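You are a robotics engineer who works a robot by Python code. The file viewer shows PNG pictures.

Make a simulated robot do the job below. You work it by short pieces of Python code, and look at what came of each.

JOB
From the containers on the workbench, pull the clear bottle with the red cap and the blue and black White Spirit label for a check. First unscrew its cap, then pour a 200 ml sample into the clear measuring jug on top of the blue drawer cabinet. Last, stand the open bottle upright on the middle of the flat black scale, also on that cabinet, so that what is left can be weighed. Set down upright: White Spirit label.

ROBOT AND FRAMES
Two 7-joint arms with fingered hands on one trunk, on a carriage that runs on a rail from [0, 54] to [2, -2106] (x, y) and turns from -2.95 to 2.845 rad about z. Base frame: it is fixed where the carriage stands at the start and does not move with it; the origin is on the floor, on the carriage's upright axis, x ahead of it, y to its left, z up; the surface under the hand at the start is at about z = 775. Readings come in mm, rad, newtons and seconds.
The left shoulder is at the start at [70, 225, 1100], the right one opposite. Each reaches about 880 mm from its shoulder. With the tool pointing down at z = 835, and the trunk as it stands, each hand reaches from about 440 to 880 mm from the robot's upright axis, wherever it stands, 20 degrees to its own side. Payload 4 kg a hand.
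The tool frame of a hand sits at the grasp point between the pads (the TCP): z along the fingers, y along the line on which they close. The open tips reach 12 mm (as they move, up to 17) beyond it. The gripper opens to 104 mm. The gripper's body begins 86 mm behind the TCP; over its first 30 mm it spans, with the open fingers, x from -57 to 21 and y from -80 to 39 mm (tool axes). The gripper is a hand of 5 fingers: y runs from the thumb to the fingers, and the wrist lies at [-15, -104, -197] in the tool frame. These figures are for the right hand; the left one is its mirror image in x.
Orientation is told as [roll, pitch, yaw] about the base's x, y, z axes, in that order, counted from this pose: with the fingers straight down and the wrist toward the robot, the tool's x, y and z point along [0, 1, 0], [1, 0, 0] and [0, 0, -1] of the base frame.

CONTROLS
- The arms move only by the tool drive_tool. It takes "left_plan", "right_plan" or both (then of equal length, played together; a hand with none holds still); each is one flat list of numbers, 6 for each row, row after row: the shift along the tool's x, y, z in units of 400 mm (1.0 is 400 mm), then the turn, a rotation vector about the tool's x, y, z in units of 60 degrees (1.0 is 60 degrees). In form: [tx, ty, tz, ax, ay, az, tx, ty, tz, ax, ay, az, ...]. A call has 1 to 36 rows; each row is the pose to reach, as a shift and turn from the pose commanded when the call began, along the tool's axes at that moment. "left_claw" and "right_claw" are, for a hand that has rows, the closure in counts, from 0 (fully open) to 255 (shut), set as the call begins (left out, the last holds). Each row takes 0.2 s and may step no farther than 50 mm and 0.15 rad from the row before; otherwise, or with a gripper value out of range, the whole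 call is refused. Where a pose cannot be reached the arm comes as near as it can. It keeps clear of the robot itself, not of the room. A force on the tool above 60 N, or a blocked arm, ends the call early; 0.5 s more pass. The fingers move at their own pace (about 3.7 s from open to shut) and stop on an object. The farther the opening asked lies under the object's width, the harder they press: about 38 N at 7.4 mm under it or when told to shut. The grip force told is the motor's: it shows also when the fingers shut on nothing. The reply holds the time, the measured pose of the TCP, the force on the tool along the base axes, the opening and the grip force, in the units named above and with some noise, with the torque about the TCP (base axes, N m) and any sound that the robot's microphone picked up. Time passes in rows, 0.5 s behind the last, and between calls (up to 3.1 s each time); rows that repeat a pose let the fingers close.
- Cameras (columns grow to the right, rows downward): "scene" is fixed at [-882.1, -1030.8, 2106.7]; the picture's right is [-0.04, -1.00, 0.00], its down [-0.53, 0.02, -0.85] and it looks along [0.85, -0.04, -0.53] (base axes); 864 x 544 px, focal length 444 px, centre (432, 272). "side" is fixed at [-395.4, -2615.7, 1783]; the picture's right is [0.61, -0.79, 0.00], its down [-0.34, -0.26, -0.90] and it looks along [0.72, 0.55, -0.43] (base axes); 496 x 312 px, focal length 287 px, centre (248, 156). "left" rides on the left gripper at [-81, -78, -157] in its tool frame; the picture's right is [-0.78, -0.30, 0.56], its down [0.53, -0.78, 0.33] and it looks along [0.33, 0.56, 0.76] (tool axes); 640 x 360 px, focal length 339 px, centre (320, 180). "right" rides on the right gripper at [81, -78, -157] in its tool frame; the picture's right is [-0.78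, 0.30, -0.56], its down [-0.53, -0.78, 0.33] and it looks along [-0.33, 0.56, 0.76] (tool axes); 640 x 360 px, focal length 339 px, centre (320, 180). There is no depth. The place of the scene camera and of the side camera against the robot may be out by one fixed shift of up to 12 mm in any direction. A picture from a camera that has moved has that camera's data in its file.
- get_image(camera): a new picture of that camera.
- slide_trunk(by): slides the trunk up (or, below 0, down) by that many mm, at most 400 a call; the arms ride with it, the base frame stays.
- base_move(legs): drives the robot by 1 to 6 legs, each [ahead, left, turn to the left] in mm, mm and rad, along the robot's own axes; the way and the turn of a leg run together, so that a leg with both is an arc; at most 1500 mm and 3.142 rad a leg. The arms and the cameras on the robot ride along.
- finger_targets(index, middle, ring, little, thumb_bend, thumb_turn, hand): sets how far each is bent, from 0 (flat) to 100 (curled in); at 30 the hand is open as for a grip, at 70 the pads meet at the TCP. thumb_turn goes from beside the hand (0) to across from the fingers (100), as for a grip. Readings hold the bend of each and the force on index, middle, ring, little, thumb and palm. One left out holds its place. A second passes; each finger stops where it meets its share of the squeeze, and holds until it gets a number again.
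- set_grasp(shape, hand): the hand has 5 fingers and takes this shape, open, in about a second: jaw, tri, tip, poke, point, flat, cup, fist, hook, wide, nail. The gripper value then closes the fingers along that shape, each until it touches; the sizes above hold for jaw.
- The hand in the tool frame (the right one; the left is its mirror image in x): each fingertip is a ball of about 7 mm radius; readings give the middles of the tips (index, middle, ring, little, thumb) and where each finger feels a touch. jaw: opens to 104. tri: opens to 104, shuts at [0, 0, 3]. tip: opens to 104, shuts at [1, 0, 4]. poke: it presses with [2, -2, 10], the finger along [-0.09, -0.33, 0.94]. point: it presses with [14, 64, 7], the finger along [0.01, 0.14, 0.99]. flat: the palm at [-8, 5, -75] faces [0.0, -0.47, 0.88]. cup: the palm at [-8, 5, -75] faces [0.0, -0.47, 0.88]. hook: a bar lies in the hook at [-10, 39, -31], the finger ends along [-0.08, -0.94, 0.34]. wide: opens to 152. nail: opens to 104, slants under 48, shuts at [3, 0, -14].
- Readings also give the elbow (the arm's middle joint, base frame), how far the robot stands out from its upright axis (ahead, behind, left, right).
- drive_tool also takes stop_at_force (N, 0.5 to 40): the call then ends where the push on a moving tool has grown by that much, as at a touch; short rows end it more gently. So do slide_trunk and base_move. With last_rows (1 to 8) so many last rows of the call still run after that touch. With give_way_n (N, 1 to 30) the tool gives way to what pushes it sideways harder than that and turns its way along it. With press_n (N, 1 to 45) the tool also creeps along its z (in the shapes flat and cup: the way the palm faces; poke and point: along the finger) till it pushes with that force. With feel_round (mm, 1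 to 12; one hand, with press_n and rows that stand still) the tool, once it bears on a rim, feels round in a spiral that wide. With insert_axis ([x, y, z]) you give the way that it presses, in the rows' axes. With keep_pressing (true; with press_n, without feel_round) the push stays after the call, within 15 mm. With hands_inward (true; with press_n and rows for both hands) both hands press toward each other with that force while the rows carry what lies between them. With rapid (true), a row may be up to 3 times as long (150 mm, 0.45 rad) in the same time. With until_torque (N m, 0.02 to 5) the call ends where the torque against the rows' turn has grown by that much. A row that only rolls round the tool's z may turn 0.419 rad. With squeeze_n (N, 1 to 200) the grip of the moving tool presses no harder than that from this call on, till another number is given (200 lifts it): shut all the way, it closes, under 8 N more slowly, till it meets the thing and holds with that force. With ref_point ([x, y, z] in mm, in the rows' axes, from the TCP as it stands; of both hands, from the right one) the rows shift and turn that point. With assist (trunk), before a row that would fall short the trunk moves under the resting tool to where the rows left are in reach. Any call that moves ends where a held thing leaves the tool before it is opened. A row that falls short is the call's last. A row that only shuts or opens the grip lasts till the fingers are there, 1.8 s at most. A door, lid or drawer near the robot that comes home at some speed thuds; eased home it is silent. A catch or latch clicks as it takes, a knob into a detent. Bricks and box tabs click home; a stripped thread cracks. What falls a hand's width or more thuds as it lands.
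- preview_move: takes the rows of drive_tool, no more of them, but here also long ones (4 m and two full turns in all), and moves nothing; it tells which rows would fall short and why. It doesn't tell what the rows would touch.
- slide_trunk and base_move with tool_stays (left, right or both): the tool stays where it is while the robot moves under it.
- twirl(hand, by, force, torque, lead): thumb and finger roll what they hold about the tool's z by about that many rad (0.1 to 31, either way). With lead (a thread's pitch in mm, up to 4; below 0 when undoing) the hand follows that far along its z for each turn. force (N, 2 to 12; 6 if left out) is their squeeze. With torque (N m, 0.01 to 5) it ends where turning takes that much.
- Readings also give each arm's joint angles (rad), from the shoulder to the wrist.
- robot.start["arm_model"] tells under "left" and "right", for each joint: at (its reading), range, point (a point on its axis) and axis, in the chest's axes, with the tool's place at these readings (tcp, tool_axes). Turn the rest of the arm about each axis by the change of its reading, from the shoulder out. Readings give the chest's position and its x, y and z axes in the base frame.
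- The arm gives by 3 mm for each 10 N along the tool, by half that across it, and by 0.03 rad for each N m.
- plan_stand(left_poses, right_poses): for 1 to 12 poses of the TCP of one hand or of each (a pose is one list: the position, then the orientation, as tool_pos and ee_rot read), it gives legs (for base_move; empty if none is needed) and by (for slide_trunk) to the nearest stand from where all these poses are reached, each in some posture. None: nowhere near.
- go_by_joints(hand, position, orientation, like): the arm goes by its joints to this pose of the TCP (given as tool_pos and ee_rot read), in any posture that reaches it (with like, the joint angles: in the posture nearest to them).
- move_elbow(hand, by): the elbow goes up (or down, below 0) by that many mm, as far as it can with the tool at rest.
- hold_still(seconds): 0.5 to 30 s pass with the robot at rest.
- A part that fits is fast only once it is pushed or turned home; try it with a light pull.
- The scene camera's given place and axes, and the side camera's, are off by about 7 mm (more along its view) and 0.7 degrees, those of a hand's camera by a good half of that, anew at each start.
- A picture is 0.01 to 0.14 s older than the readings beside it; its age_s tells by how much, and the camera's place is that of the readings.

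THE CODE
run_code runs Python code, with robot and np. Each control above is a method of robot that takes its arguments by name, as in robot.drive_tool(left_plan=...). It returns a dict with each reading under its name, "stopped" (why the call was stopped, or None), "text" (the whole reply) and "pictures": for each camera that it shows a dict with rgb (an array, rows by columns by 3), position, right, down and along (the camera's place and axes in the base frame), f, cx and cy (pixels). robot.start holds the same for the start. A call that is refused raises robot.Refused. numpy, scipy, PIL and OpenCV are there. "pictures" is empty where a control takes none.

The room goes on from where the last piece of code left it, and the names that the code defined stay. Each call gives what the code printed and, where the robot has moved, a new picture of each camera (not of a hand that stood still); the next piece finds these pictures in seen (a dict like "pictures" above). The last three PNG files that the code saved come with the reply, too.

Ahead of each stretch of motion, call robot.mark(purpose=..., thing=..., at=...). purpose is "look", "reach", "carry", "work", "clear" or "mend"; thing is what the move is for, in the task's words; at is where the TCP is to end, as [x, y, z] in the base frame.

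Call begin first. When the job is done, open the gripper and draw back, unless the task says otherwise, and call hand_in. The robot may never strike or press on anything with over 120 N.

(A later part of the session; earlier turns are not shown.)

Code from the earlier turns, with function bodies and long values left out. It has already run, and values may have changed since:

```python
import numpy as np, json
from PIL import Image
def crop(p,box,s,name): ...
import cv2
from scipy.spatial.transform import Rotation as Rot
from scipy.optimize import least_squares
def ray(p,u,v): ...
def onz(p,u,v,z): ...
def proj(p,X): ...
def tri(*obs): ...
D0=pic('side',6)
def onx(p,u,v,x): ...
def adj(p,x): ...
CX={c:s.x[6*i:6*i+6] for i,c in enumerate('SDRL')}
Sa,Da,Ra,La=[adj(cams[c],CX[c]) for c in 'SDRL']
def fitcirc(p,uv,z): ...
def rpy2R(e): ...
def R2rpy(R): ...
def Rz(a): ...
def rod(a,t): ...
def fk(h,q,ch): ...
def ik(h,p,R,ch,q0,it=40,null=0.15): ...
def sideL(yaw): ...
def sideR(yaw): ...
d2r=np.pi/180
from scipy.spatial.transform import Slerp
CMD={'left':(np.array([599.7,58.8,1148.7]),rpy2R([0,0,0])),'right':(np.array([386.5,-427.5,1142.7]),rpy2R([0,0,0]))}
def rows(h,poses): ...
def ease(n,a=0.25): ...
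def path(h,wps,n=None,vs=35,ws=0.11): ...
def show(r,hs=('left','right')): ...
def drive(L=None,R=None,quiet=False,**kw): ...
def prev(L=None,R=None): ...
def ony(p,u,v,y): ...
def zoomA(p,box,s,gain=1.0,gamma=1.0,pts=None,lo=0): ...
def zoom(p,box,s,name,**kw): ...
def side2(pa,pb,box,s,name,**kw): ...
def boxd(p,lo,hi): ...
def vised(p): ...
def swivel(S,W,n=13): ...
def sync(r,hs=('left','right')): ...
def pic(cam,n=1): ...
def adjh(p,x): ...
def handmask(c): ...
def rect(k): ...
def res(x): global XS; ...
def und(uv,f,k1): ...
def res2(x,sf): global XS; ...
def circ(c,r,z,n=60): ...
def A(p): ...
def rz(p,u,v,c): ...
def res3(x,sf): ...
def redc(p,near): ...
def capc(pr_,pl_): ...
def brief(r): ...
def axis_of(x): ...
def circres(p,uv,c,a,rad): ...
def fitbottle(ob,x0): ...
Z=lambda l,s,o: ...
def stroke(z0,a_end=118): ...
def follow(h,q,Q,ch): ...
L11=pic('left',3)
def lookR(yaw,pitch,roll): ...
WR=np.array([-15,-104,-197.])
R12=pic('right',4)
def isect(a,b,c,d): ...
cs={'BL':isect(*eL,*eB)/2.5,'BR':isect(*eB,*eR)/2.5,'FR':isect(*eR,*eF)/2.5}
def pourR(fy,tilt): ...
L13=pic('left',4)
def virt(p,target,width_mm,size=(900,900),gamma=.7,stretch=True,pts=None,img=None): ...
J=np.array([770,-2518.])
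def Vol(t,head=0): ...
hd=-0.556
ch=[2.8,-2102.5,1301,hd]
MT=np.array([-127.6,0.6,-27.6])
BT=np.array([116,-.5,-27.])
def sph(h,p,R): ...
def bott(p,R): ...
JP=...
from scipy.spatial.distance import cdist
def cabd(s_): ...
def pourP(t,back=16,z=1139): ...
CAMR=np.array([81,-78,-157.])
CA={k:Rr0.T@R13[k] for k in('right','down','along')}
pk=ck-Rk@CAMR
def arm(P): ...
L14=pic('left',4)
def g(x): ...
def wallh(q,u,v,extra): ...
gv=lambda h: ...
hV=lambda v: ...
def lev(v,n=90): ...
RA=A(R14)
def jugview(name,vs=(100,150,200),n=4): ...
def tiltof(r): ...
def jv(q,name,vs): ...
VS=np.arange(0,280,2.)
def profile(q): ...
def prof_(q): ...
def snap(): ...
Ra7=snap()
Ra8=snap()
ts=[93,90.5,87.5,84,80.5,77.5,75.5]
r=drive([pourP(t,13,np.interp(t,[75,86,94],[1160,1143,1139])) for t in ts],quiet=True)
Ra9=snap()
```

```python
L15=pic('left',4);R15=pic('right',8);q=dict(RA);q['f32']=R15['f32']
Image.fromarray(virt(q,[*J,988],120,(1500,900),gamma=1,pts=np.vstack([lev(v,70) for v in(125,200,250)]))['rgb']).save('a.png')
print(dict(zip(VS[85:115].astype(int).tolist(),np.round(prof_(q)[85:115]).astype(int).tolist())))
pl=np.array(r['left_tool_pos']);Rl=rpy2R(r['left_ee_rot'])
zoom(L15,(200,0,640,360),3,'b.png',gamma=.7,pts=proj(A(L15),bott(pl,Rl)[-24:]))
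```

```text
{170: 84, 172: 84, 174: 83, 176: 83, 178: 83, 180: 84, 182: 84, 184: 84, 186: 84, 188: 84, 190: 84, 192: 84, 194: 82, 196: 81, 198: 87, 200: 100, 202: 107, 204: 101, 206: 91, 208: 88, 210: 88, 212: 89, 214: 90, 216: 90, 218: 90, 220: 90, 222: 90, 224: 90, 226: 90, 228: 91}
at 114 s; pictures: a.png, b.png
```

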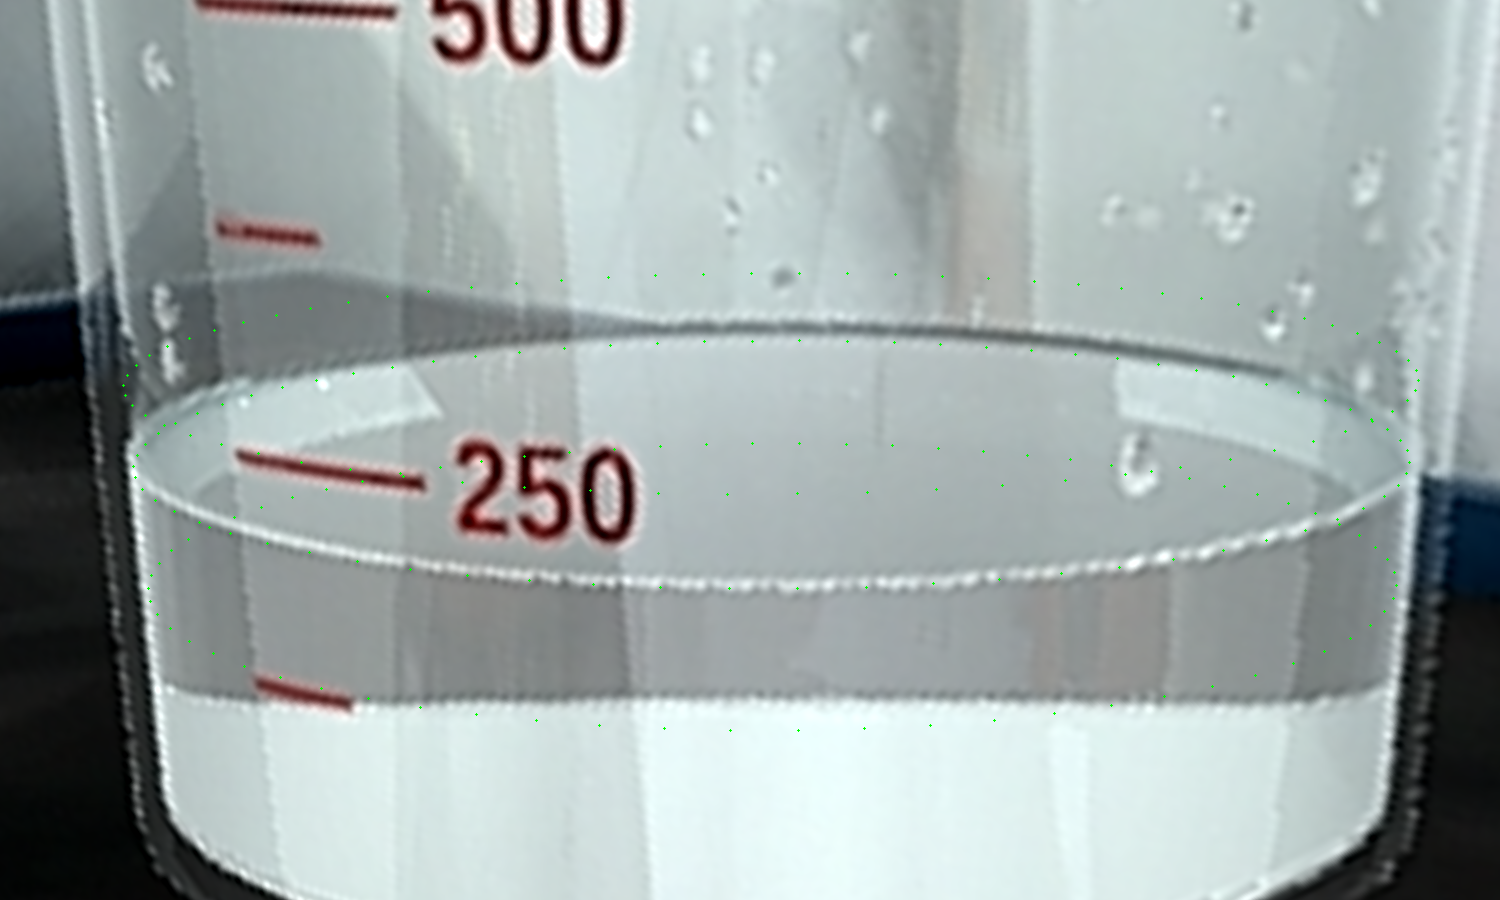

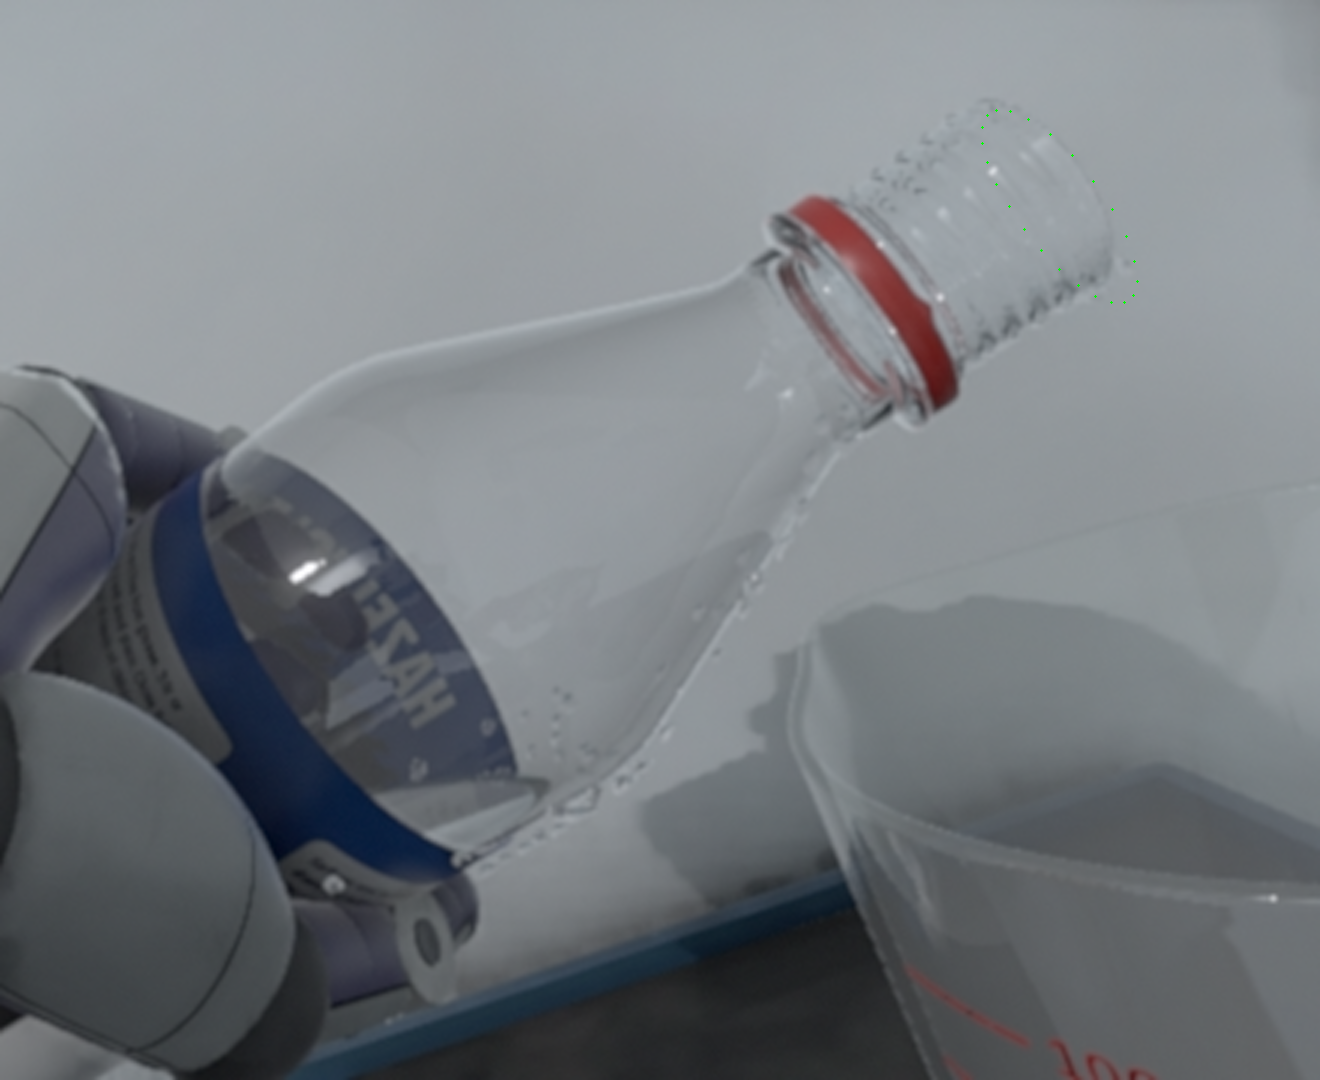

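```python
lab=Z([(201,505),(212,580),(255,670),(320,760),(390,830),(450,860),(515,770),(497,700),(450,615),(390,535),(320,472),(262,448)],3,(200,0))
mou=Z([(987,98),(1030,115),(1075,157),(1103,205),(1113,245),(1106,272)],3,(200,0))
def g(x):
    a=Rl@(np.array([-1,x[3],x[4]])/np.linalg.norm([1,x[3],x[4]]));b=pl+Rl@x[:3]
    return np.r_[circres(A(L15),lab,b+a*137.5,a,37.6),circres(A(L15),mou,b+a*243.5,a,14.03)]
s=least_squares(g,np.r_[BT,0,0],x_scale=[1,1,1,.01,.01]);aT=np.array([-1,s.x[3],s.x[4]]);aT/=np.linalg.norm(aT)
print(s.x,s.fun.std(),'mouth',s.x[:3]+aT*243.5)
for nm,p_ in(('L11',L11),('L13',L13),('L14',L14),('L15',L15)):
    a_=p_['f32'][:200,420:560];m=(a_[...,0]>1.8*a_[...,1])&(a_[...,0]>30);n,l,st_,c=cv2.connectedComponentsWithStats(m.astype(np.uint8));i=1+st_[1:,4].argmax();print(nm,c[i]+[420,0],st_[i])
side2(L13,L15,(220,20,600,330),2.2,'a.png',gamma=.7)
```

```text
[115.989  -2.317 -22.328   0.027  -0.029] 0.8403763498634513 mouth [-127.32     4.133  -29.471]
L11 [499.515 109.37 ] [ 51  76  51  70 829]
L13 [497.921 106.247] [ 49  74  53  69 876]
L14 [497.599 104.445] [ 48  72  53  70 880]
L15 [495.265  97.639] [ 45  66  53  69 846]
at 114 s; pictures: a.png
```

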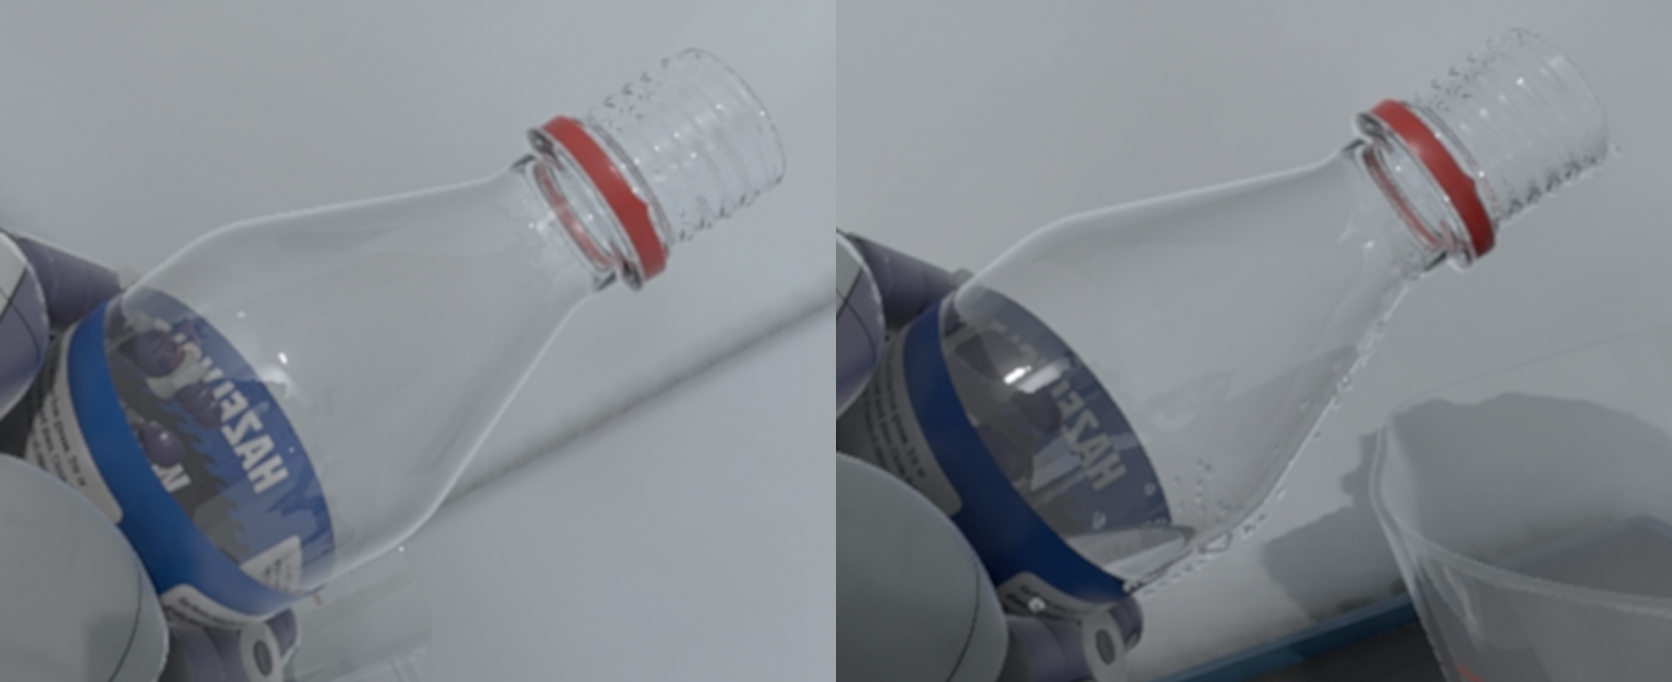

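```python
MT0,BT0=MT.copy(),BT.copy()
wp=[pourP(52,45,1222),pourP(22,150,1270)]
BT=np.array([116,-2.3,-23.]);aT=np.array([-1,.026,-.027]);aT/=np.linalg.norm(aT);MT=BT+aT*243.5
ax_=np.cross(aT,[-1,0,0]);Rfix=Rot.from_rotvec(ax_).as_matrix()
SC=np.array([700,-2124.]);ZS=974.
RS=sideL(-63*d2r)@Rfix;print(RS@aT)
def stand(dz,c=None):return(np.r_[SC if c is None else c,ZS+dz]-RS@BT,RS)
Lq=path('left',wp+[stand(55,SC+[12,-30]),stand(16)],n=24)
Rv=lookR(36,6,0);pv=np.array([385,-2345,1095.])-Rv@CAMR;print(pv)
q=dict(position=np.array([385,-2345,1095.]),f=339.2,cx=320,cy=180,**{k:Rv@CA[k] for k in CA})
print(proj(q,[[*SC,ZS],[*SC,ZS+140],[*SC,ZS+243],[590,-2040,ZS],[590,-2210,ZS],[810,-2040,ZS],[810,-2210,ZS],[*J,958],[800,-2420,958]]).round())
Rq=path('right',[(pk+[-75,5,25],lookR(-25,-3,2)),(pv,Rv)],n=24)
oL=follow('left',np.array(r['left_joint angles']),Lq,ch);oR=follow('right',np.array(r['right_joint angles']),Rq,ch)
for a,b,ka,kb in list(zip(Lq,Rq,oL,oR))[1::2]:
    sl=np.vstack([sph('left',*a),arm(ka[2])]);sr=np.vstack([sph('right',*b),arm(kb[2])])
    print('LR',round((cdist(sl[:,:3],sr[:,:3])-sl[:,3:4]-sr[:,3]).min()),'bR',round((cdist(bott(*a),sr[:,:3])-sr[:,3]).min()),'cab',round(cabd(sl)),round(cabd(sr)),'jug',round((cdist(sr[:,:3],JP).min(1)-sr[:,3]).min()),round(cdist(bott(*a),JP).min()),'zmin',round(bott(*a)[:,2].min()),ka[0][4:].round(2),ka[2][3].round(),kb[0].round(2),kb[2][3].round())
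print(prev(Lq+[stand(-5)],Rq+[Rq[-1]]))
```

```text
[0. 0. 1.]
[  568.54  -2311.772  1044.972]
[[188. 170.]
 [261.  65.]
 [319. -19.]
 [ 43.  99.]
 [164. 223.]
 [201. 145.]
 [283. 217.]
 [482. 428.]
 [403. 344.]]
LR 33 bR 134 cab 93 34 jug 40 17 zmin 1056 [ 2.41  0.8  -1.48] [  448. -2045.  1113.] [ 0.72  0.   -0.94  1.13 -1.15 -1.    1.57] [  149. -2440.  1053.]
LR 47 bR 158 cab 88 42 jug 53 25 zmin 1051 [ 2.34  0.73 -1.49] [  432. -2056.  1098.] [ 0.67  0.11 -0.94  1.32 -1.05 -0.96  1.48] [  120. -2466.  1043.]
LR 77 bR 188 cab 88 53 jug 79 37 zmin 1044 [ 2.29  0.68 -1.43] [  419. -2066.  1087.] [ 0.62  0.26 -0.93  1.56 -0.89 -0.88  1.37] [   77. -2499.  1037.]
LR 110 bR 204 cab 90 57 jug 89 52 zmin 1036 [ 2.27  0.63 -1.32] [  408. -2073.  1080.] [ 0.62  0.37 -0.93  1.65 -0.73 -0.74  1.32] [   54. -2528.  1046.]
LR 137 bR 217 cab 89 58 jug 95 74 zmin 1032 [ 2.28  0.58 -1.21] [  402. -2071.  1073.] [ 0.66  0.45 -0.95  1.67 -0.6  -0.59  1.29] [   44. -2549.  1060.]
LR 143 bR 228 cab 83 58 jug 108 99 zmin 1029 [ 2.33  0.55 -1.1 ] [  398. -2062.  1064.] [ 0.71  0.5  -1.    1.67 -0.48 -0.44  1.26] [   42. -2567.  1076.]
LR 155 bR 223 cab 74 57 jug 122 128 zmin 1027 [ 2.51  0.55 -1.07] [  396. -2024.  1048.] [ 0.79  0.54 -1.08  1.65 -0.36 -0.3   1.24] [   46. -2581.  1095.]
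LR 181 bR 204 cab 72 55 jug 136 177 zmin 1027 [ 2.72  0.63 -0.96] [  389. -1938.  1031.] [ 0.88  0.55 -1.19  1.62 -0.26 -0.18  1.22] [   58. -2591.  1114.]
LR 176 bR 184 cab 88 52 jug 159 237 zmin 1027 [ 2.78  0.67 -0.65] [  380. -1835.  1049.] [ 0.97  0.53 -1.31  1.58 -0.18 -0.05  1.22] [   77. -2596.  1134.]
LR 168 bR 169 cab 104 48 jug 166 277 zmin 1025 [ 2.7   0.66 -0.29] [  380. -1766.  1093.] [ 1.05  0.48 -1.41  1.53 -0.14  0.05  1.24] [   98. -2593.  1148.]
LR 152 bR 160 cab 77 45 jug 174 296 zmin 999 [ 2.54  0.67 -0.06] [  377. -1743.  1112.] [ 1.08  0.45 -1.46  1.49 -0.13  0.11  1.25] [  112. -2588.  1155.]
LR 147 bR 157 cab 67 44 jug 177 302 zmin 989 [2.48 0.69 0.05] [  380. -1736.  1124.] [ 1.09  0.43 -1.48  1.48 -0.12  0.13  1.26] [  117. -2586.  1157.]
every row is in reach
left fingertips at the last pose, as now bent (base frame): [[734.0, -2138.0, 1092.0], [731.0, -2139.0, 1075.0], [734.0, -2134.0, 1058.0], [736.0, -2119.0, 1043.0], [686.0, -2161.0, 1087.0]]
right fingertips at the last pose, as now bent (base frame): [[582.0, -2291.0, 1065.0], [593.0, -2304.0, 1066.0], [546.0, -2359.0, 1078.0], [548.0, -2371.0, 1082.0], [552.0, -2324.0, 1019.0]]
at 114 s; pictures: scene, side
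```

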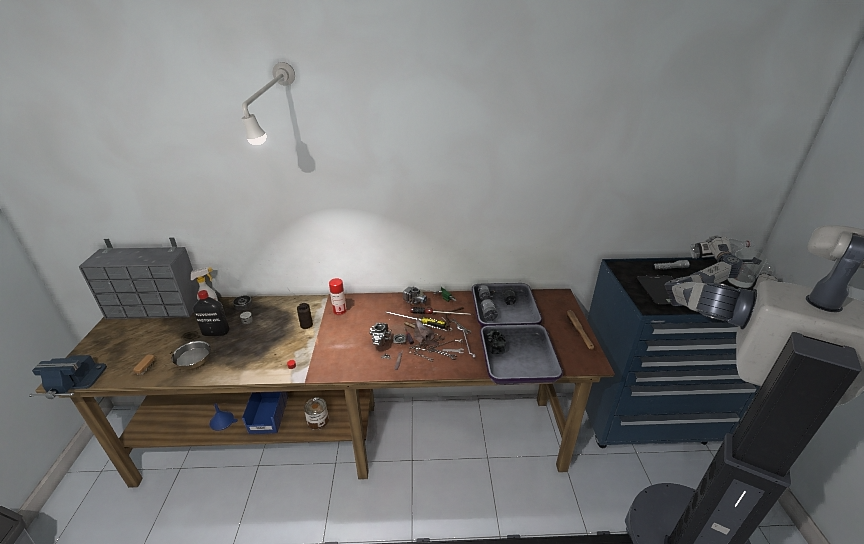

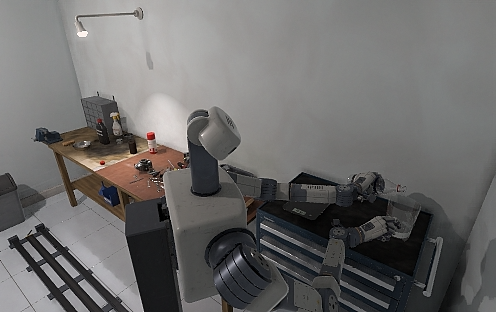

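```python
print('wall',onx(Sa,757,258,1000),onz(Sa,737,440,0),onz(Sa,820,540,0))
Rv=lookR(22,6,0);pv=np.array([400,-2295,1105.])-Rv@CAMR
Rq=path('right',[(pk+[-75,8,25],lookR(-28,-3,2)),(pv,Rv)],n=24)
Sr=np.array(ch[:3])+Rz(hd)@[70,-225,0]
def ymin(S,W):
    d=np.linalg.norm(W-S);u=(W-S)/d;a=(340**2-320**2+d*d)/(2*d);return (S+a*u)[1]-np.sqrt(340**2-a*a)*np.sqrt(1-u[1]**2)
ym=min(ymin(Sr,p_+R_@WR) for p_,R_ in Rq);print('worst elbow y',ym)
t=prev(Lq,Rq);print(t.split('\n')[0])
if t.startswith('every') and ym>-2660:
    robot.mark(purpose='carry',thing='open bottle onto the middle of the scale',at=[float(v) for v in stand(0)[0]])
    r=drive(Lq,Rq)
    R16=pic('right',6);L16=pic('left',4);D16=pic('side',4);S16=pic('scene',4)
    pl=np.array(r['left_tool_pos']);Rl=rpy2R(r['left_ee_rot']);print(pl+Rl@BT)
    zoom(R16,(0,0,400,300),4,'a.png',gamma=.6,pts=proj(A(R16),np.vstack([bott(pl,Rl)[:24],bott(pl,Rl)[17*24:18*24],[[*SC,ZS]]])))
```

```text
wall [ 1000.    -2753.974   941.934] [  615.322 -2764.771     0.   ] [   86.343 -2816.633     0.   ]
worst elbow y -2616.341302873258
every row is in reach
t 119.2 stopped: None
   left_tool_pos: [709.4, -2147.1, 1106.3]
   left_ee_rot: [-1.541, -0.03, 0.469]
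   left_ft_force: [0.0, 0.3, -2.6]
   left_torque: [-0.03, -0.05, 0.01]
   left_opening: 40.8
   left_finger_force: 30.0
   left_shape: jaw
   left_bend: [56.0, 59.0, 56.0, 51.0, 50.0, 99.0]
   left_finger forces: [25.5, 5.0, 3.0, 5.2, 39.4, 0.0]
   left_fingertips: [[-6.4, 26.3, 3.0], [10.3, 21.7, 3.5], [27.7, 26.3, 0.4], [43.0, 35.1, -11.8], [-2.7, -28.1, 0.0]]
   left_touch: [[-7.8, 33.1, -21.3], [10.7, 21.3, -2.0], [27.9, 24.5, -5.7], [46.5, 29.9, -40.4], [-1.7, -32.0, -18.5]]
   left_joint angles: [0.063, 0.794, -0.236, 1.927, 2.627, 0.538, -0.339]
   left_elbow: [336.3, -1760.0, 1061.3]
   right_tool_pos: [586.2, -2308.7, 1054.2]
   right_ee_rot: [0.003, -0.819, 0.38]
   right_ft_force: [0.1, 1.4, 0.2]
   right_torque: [-0.01, 0.05, -0.05]
   right_opening: 49.4
   right_finger_force: 0.0
   right_shape: tri
   right_bend: [51.0, 51.0, 95.0, 96.0, 51.0, 100.0]
   right_finger forces: [0.1, 0.0, 0.0, 0.1, 0.0, 0.0]
   right_fingertips: [[9.6, 31.5, 4.1], [-7.9, 31.8, 4.4], [-24.8, -6.9, -55.4], [-35.3, -8.0, -62.6], [0.7, -33.6, 3.1]]
   right_joint angles: [0.977, 0.38, -1.339, 1.585, -0.075, -0.227, 1.114]
   right_elbow: [117.7, -2568.4, 1126.3]
   left joints allow a turn about the tool's z of: [0.349, -0.175]
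   right joints allow a turn about the tool's z of: [1.571, -4.363]
   robot x, y, heading: [2.7, -2103.0, -0.556]
   stands out: [650.0, 1362.0, 2085.0, 404.0]
   chest position: [2.8, -2101.3, 1301.5]
   stops so far: 1
[  698.48  -2122.986   991.02 ]
at 119 s; pictures: scene, right, left, side, a.png
```

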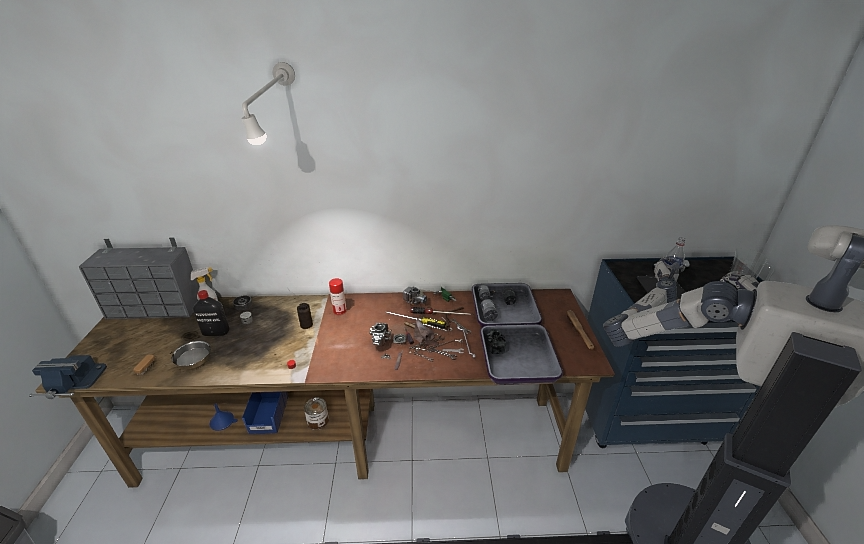

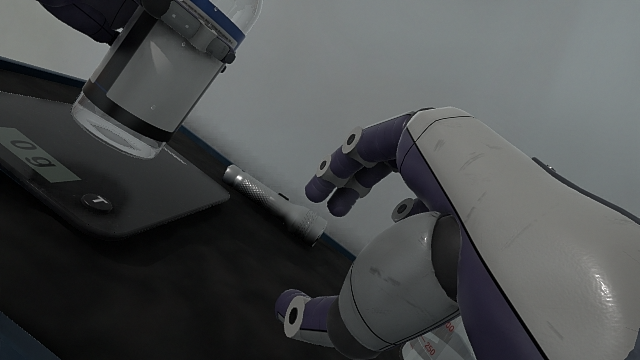

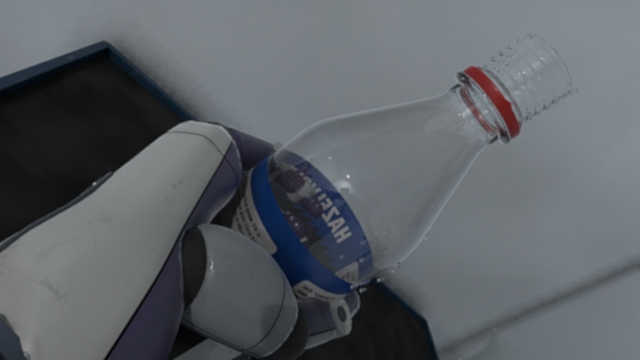

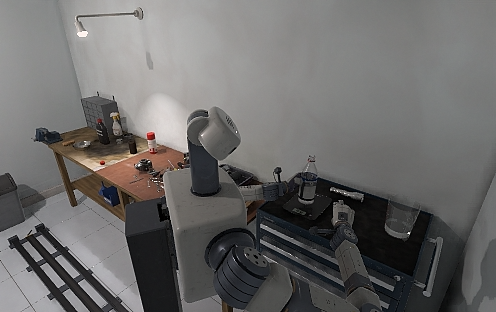

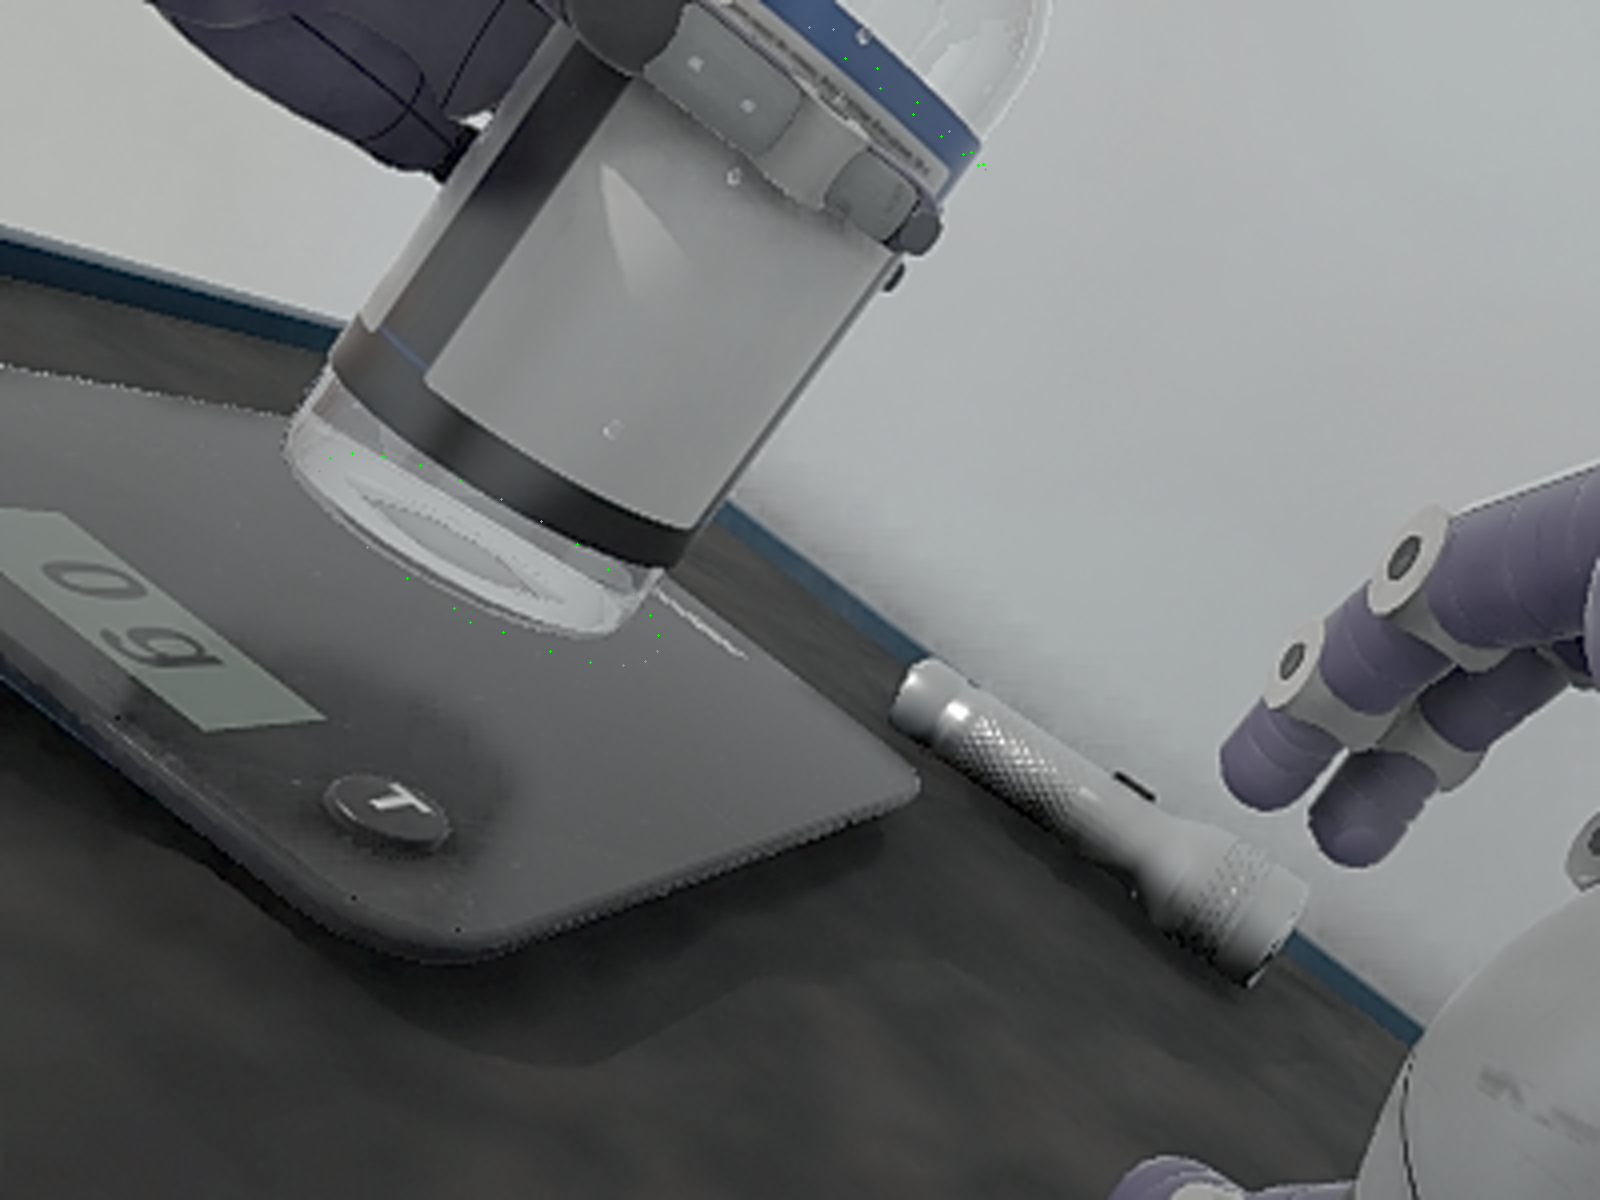

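```python
for n,a_,b_ in(('dispBR',(283,551),(327,717)),('dispFR',(214,593),(203,732)),('dispBL',(81,347),(58,513)),('logoR',(495,399),(745,657))):
    print(n,tri((A(R12),a_[0]/2.5,a_[1]/2.5),(A(R16),b_[0]/4,b_[1]/4)))
for z in(972,976,980):
    print(z,'R16 left',onz(A(R16),0/4,367/4,z)[:2].round(),onz(A(R16),280/4,415/4,z)[:2].round(),'back',onz(A(R16),700/4,600/4,z)[:2].round(),onz(A(R16),890/4,745/4,z)[:2].round(),'right',onz(A(R16),880/4,803/4,z)[:2].round(),onz(A(R16),540/4,920/4,z)[:2].round(),'front',onz(A(R16),100/4,715/4,z)[:2].round(),onz(A(R16),330/4,890/4,z)[:2].round())
    print('   R12',[onz(A(R12),*cs[k],z)[:2].round() for k in cs])
def plane(p,uv1,uv2):
    n=np.cross(ray(p,*uv1)[1],ray(p,*uv2)[1]);return n/np.linalg.norm(n)
n1=plane(A(R16),(330/4,352/4),(555/4,22/4));n2=plane(A(R16),(686/4,560/4),(980/4,150/4));nm=n1+n2;nm/=np.linalg.norm(nm)
print('mid plane normal',nm,'lean along it',-nm[2],'half angle',np.degrees(np.arccos(n1@n2))/2)
lab2=Z([(201,505),(212,580),(255,670),(320,760),(390,830),(450,860),(515,770),(497,700),(450,615),(390,535),(320,472),(262,448)],3,(200,0))
ims=[]
for p_,w in((A(R16),200),(adj(D16,CX['D']),200),(adj(S16,CX['S']),200)):
    ims.append(virt(p_,[*SC,1095],w,(520,900),gamma=.8,pts=np.vstack([circ(SC,37.6,990,24),circ(SC,37.6,1127,24),circ(SC,17,1211,12),[[*SC,z] for z in range(974,1240,10)]]))['rgb'])
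Image.fromarray(np.hstack(ims)).save('a.png')
side2(D0,D16,(340,185,440,275),8,'b.png',gamma=.5)
```

```text
dispBR (array([  626.818, -2154.472,   976.661]), [0.3, 0.3])
dispFR (array([  602.84 , -2154.559,   976.106]), [0.2, 0.2])
dispBL (array([  626.658, -2094.29 ,   976.169]), [0.1, 0.1])
logoR (array([  790.811, -2145.204,   976.67 ]), [0.2, 0.2])
972 R16 left [  664. -2034.] [  733. -2033.] back [  823. -2110.] [  824. -2187.] right [  776. -2207.] [  626. -2206.] front [  597. -2144.] [  598. -2188.]
   R12 [array([  814., -2037.]), array([  818., -2211.]), array([  591., -2210.])]
976 R16 left [  656. -2042.] [  723. -2041.] back [  811. -2116.] [  811. -2190.] right [  765. -2209.] [  620. -2209.] front [  591. -2148.] [  592. -2191.]
   R12 [array([  804., -2040.]), array([  807., -2210.]), array([  587., -2209.])]
980 R16 left [  648. -2050.] [  714. -2049.] back [  798. -2121.] [  799. -2193.] right [  754. -2212.] [  613. -2211.] front [  585. -2153.] [  586. -2195.]
   R12 [array([  793., -2044.]), array([  796., -2208.]), array([  582., -2208.])]
mid plane normal [ 0.522 -0.853 -0.03 ] lean along it 0.030361767103944937 half angle 6.614530358638053
at 119 s; pictures: a.png, b.png
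```

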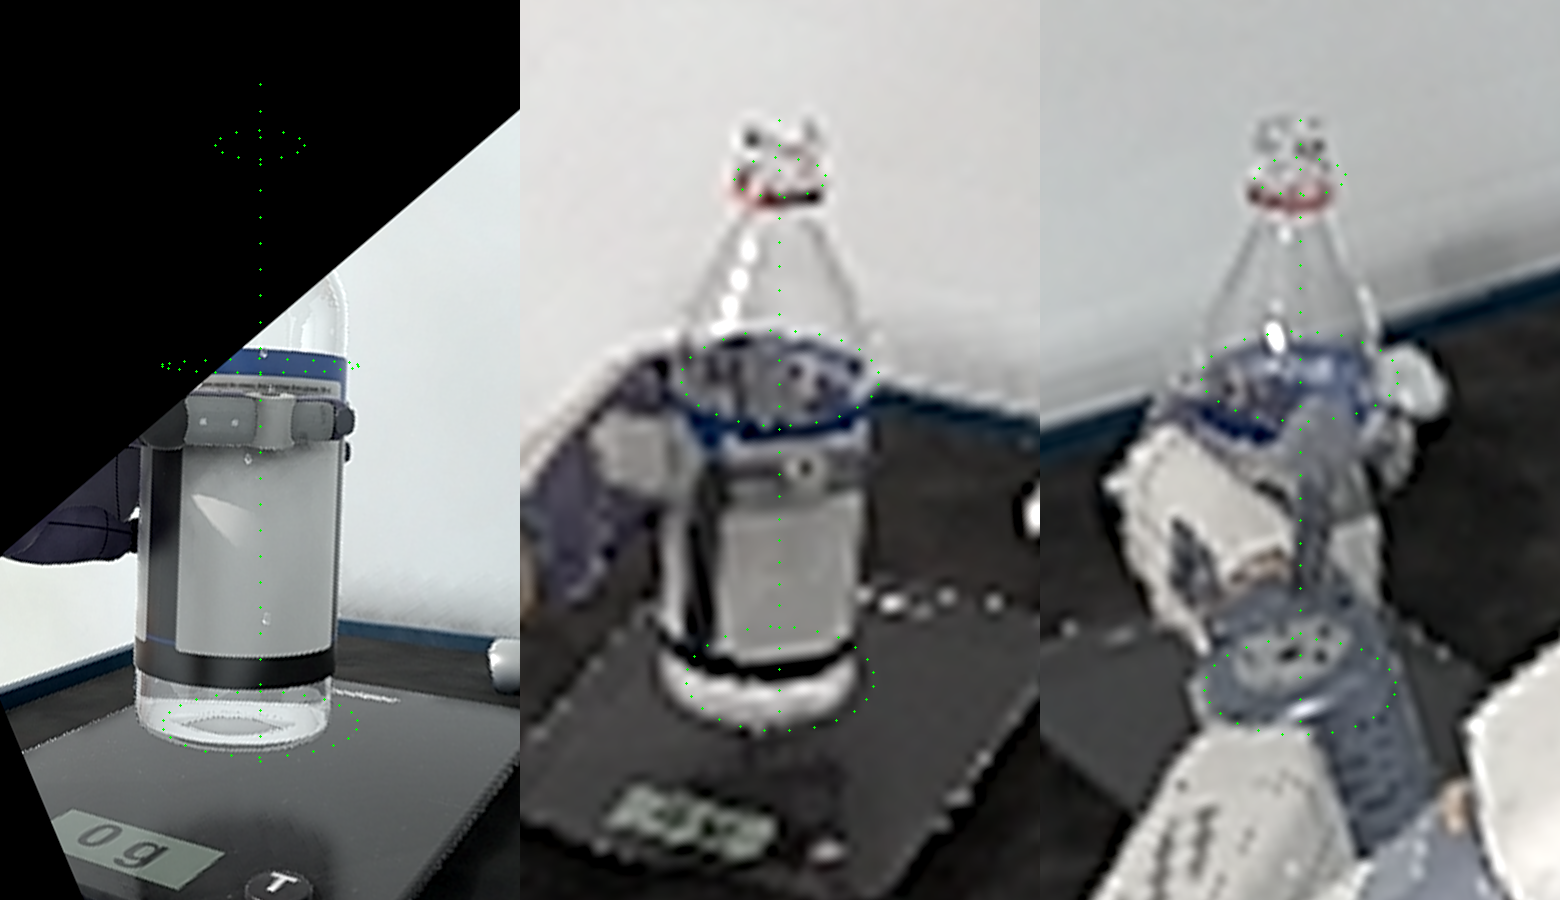

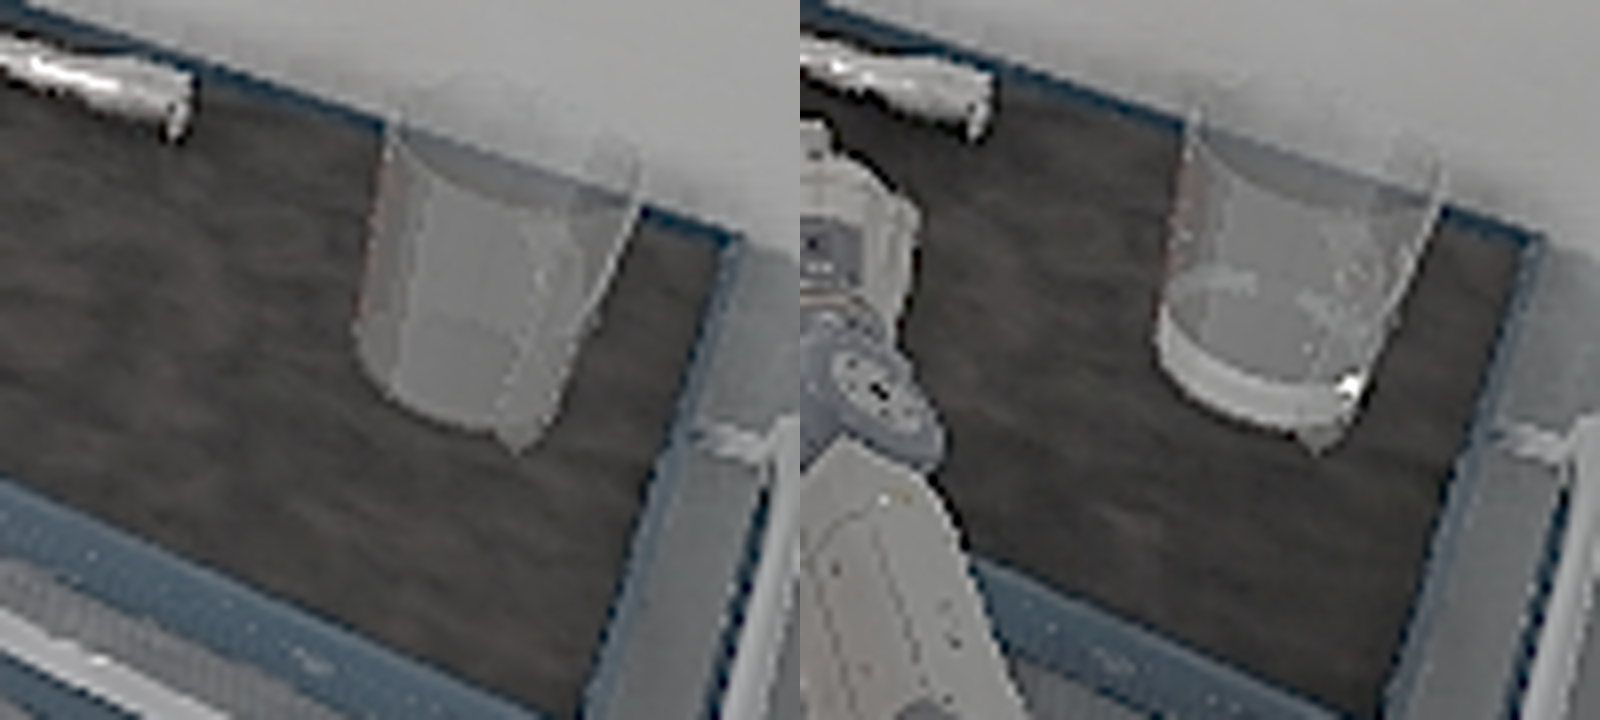

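```python
BT=np.array([116,-2.3,-30.]);aT=np.array([-1,.026,0]);aT/=np.linalg.norm(aT);MT=BT+aT*243.5
RS=sideL(-63*d2r)@Rot.from_rotvec(np.cross(aT,[-1,0,0])).as_matrix();SC=np.array([700.5,-2125.])
p0_,R0_=CMD['left'];p1_,_=stand(7);sl_=Slerp([0,1],Rot.from_matrix([R0_,RS]))
Q=[(p0_+(p1_-p0_)*.5,sl_(.5).as_matrix()),stand(7)]+[stand(dz) for dz in(3.5,1,-1,-3,-5,-7,-9)]
r=drive(Q,stop_at_force=2.5,quiet=True);brief(r)
R17=pic('right',3);L17=pic('left',2)
zoom(R17,(0,0,400,300),3.5,'a.png',gamma=.6,pts=proj(A(R17),circ([699,-2124.5],36,976.5)))
```

```text
t 120.9 stop stopped in row 6 (left hand): the force on the tool changed by as much as was asked; the commanded pose now lies on the row's line, as far along as the tool got
  left [711.3, -2150.8, 1092.6] [-1.569, -0.028, 0.471] F [-0.5, -0.2, 0.2] T [-0.02, -0.01, 0.01] op 40.8 [25.4, 5.2, 3.1, 5.4, 39.5, 0.0] [[-7.9, 32.4, -22.0], [10.7, 21.2, -1.7], [28.2, 23.8, -5.2], [46.5, 31.3, -40.7], [-1.6, -32.0, -19.1]]
  right [586.0, -2308.5, 1054.6] [0.003, -0.819, 0.38] F [-0.2, -1.0, 0.0] T [0.02, 0.0, 0.0] op 49.4 [0.1, 0.1, 0.0, 0.1, 0.0, 0.0] None
  ! stopped in row 6 (left hand): the force on the tool changed by as much as was asked; the commanded pose now lies on the row's line, as far along as the tool got
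at 121 s; pictures: scene, left, side, a.png
```

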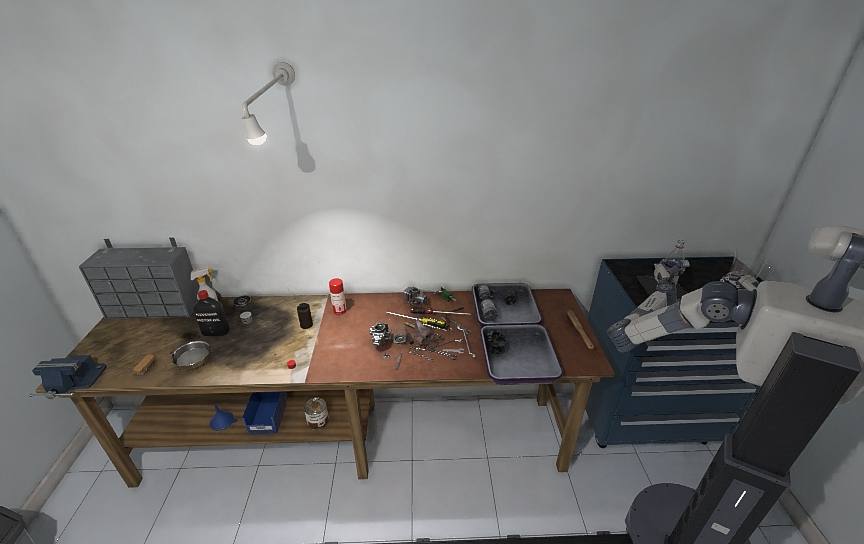

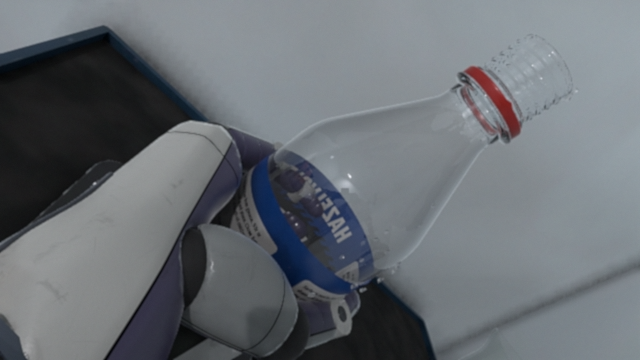

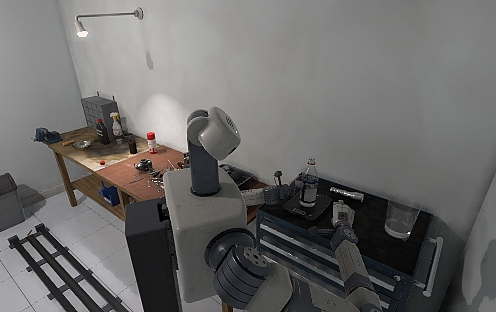

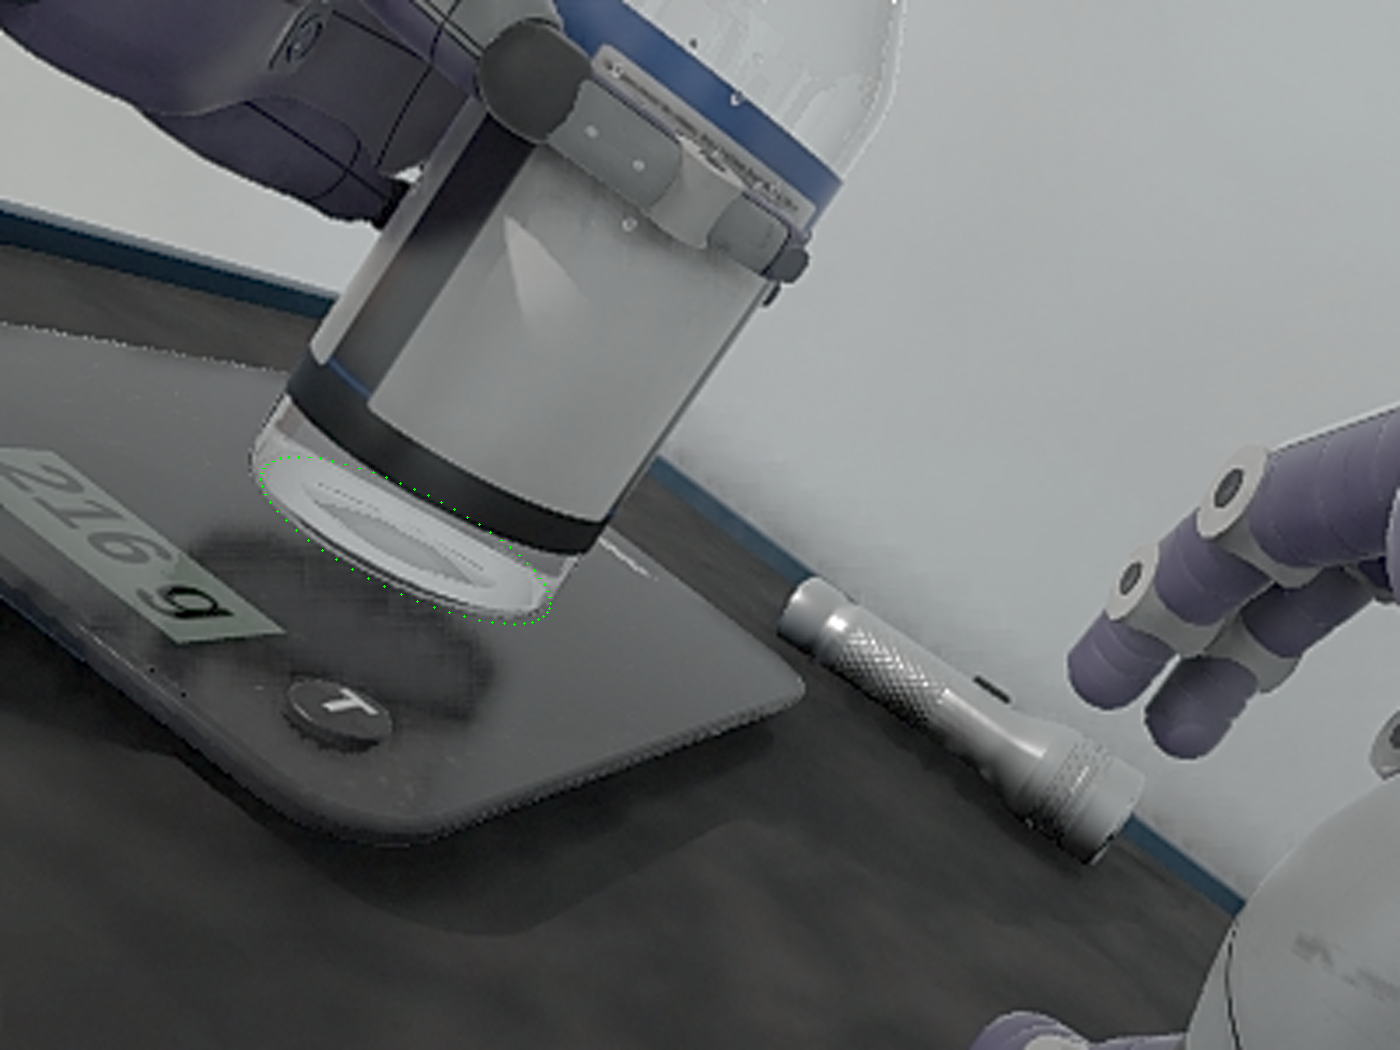

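```python
p0_,R0_=CMD['left'];zd=R0_[:,2];yd=R0_[:,1]
pe=p0_-zd*140+yd*2+[0,0,35]
Q=path('left',[(p0_-zd*15+yd*3+[0,0,1],R0_),(p0_-zd*75+yd*2+[0,0,8],R0_),(pe,R0_)],n=10)
t=prev(Q);print(t)
robot.mark(purpose='clear',thing='open bottle on the scale',at=[float(v) for v in pe])
r=drive([CMD['left']]*2,left_claw=0,quiet=True);brief(r)
if t.startswith('every') and r['left_opening']>95 and max(r['left_finger forces'])<.5:
    r=drive(Q,quiet=True);brief(r)
R18=pic('right',4);L18=pic('left',3)
zoom(R18,(0,0,400,300),3.5,'a.png',gamma=.6,pts=proj(A(R18),circ([699,-2124.5],36,976.5)))
```

```text
every row is in reach
left fingertips at the last pose, as now bent (base frame): [[675.0, -2016.0, 1134.0], [672.0, -2018.0, 1117.0], [674.0, -2013.0, 1100.0], [677.0, -1998.0, 1086.0], [626.0, -2039.0, 1130.0]]
t 123.7 stop None
  left [712.8, -2150.1, 1092.2] [-1.569, -0.028, 0.471] F [-0.19, 0.15, -0.16] T [-0.02, 0.02, -0.05] op 96.4 [0.2, 0.0, 0.0, 0.1, 0.1, 0.0] None
  right [586.6, -2308.3, 1054.6] [0.003, -0.819, 0.38] F [0.05, -0.06, 0.01] T [-0.01, -0.01, 0.01] op 49.4 [0.0, 0.0, 0.0, 0.0, 0.0, 0.1] None
t 126.2 stop None
  left [651.4, -2026.1, 1126.6] [-1.569, -0.028, 0.471] F [0.3, 0.0, 0.6] T [-0.02, -0.01, -0.01] op 96.9 [0.0, 0.0, 0.0, 0.0, 0.1, 0.0] None
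  right [586.5, -2308.4, 1054.6] [0.003, -0.819, 0.38] F [0.1, 0.4, 0.3] T [0.02, 0.0, -0.01] op 49.4 [0.1, 0.0, 0.0, 0.1, 0.0, 0.0] None
at 127 s; pictures: scene, left, side, a.png
```

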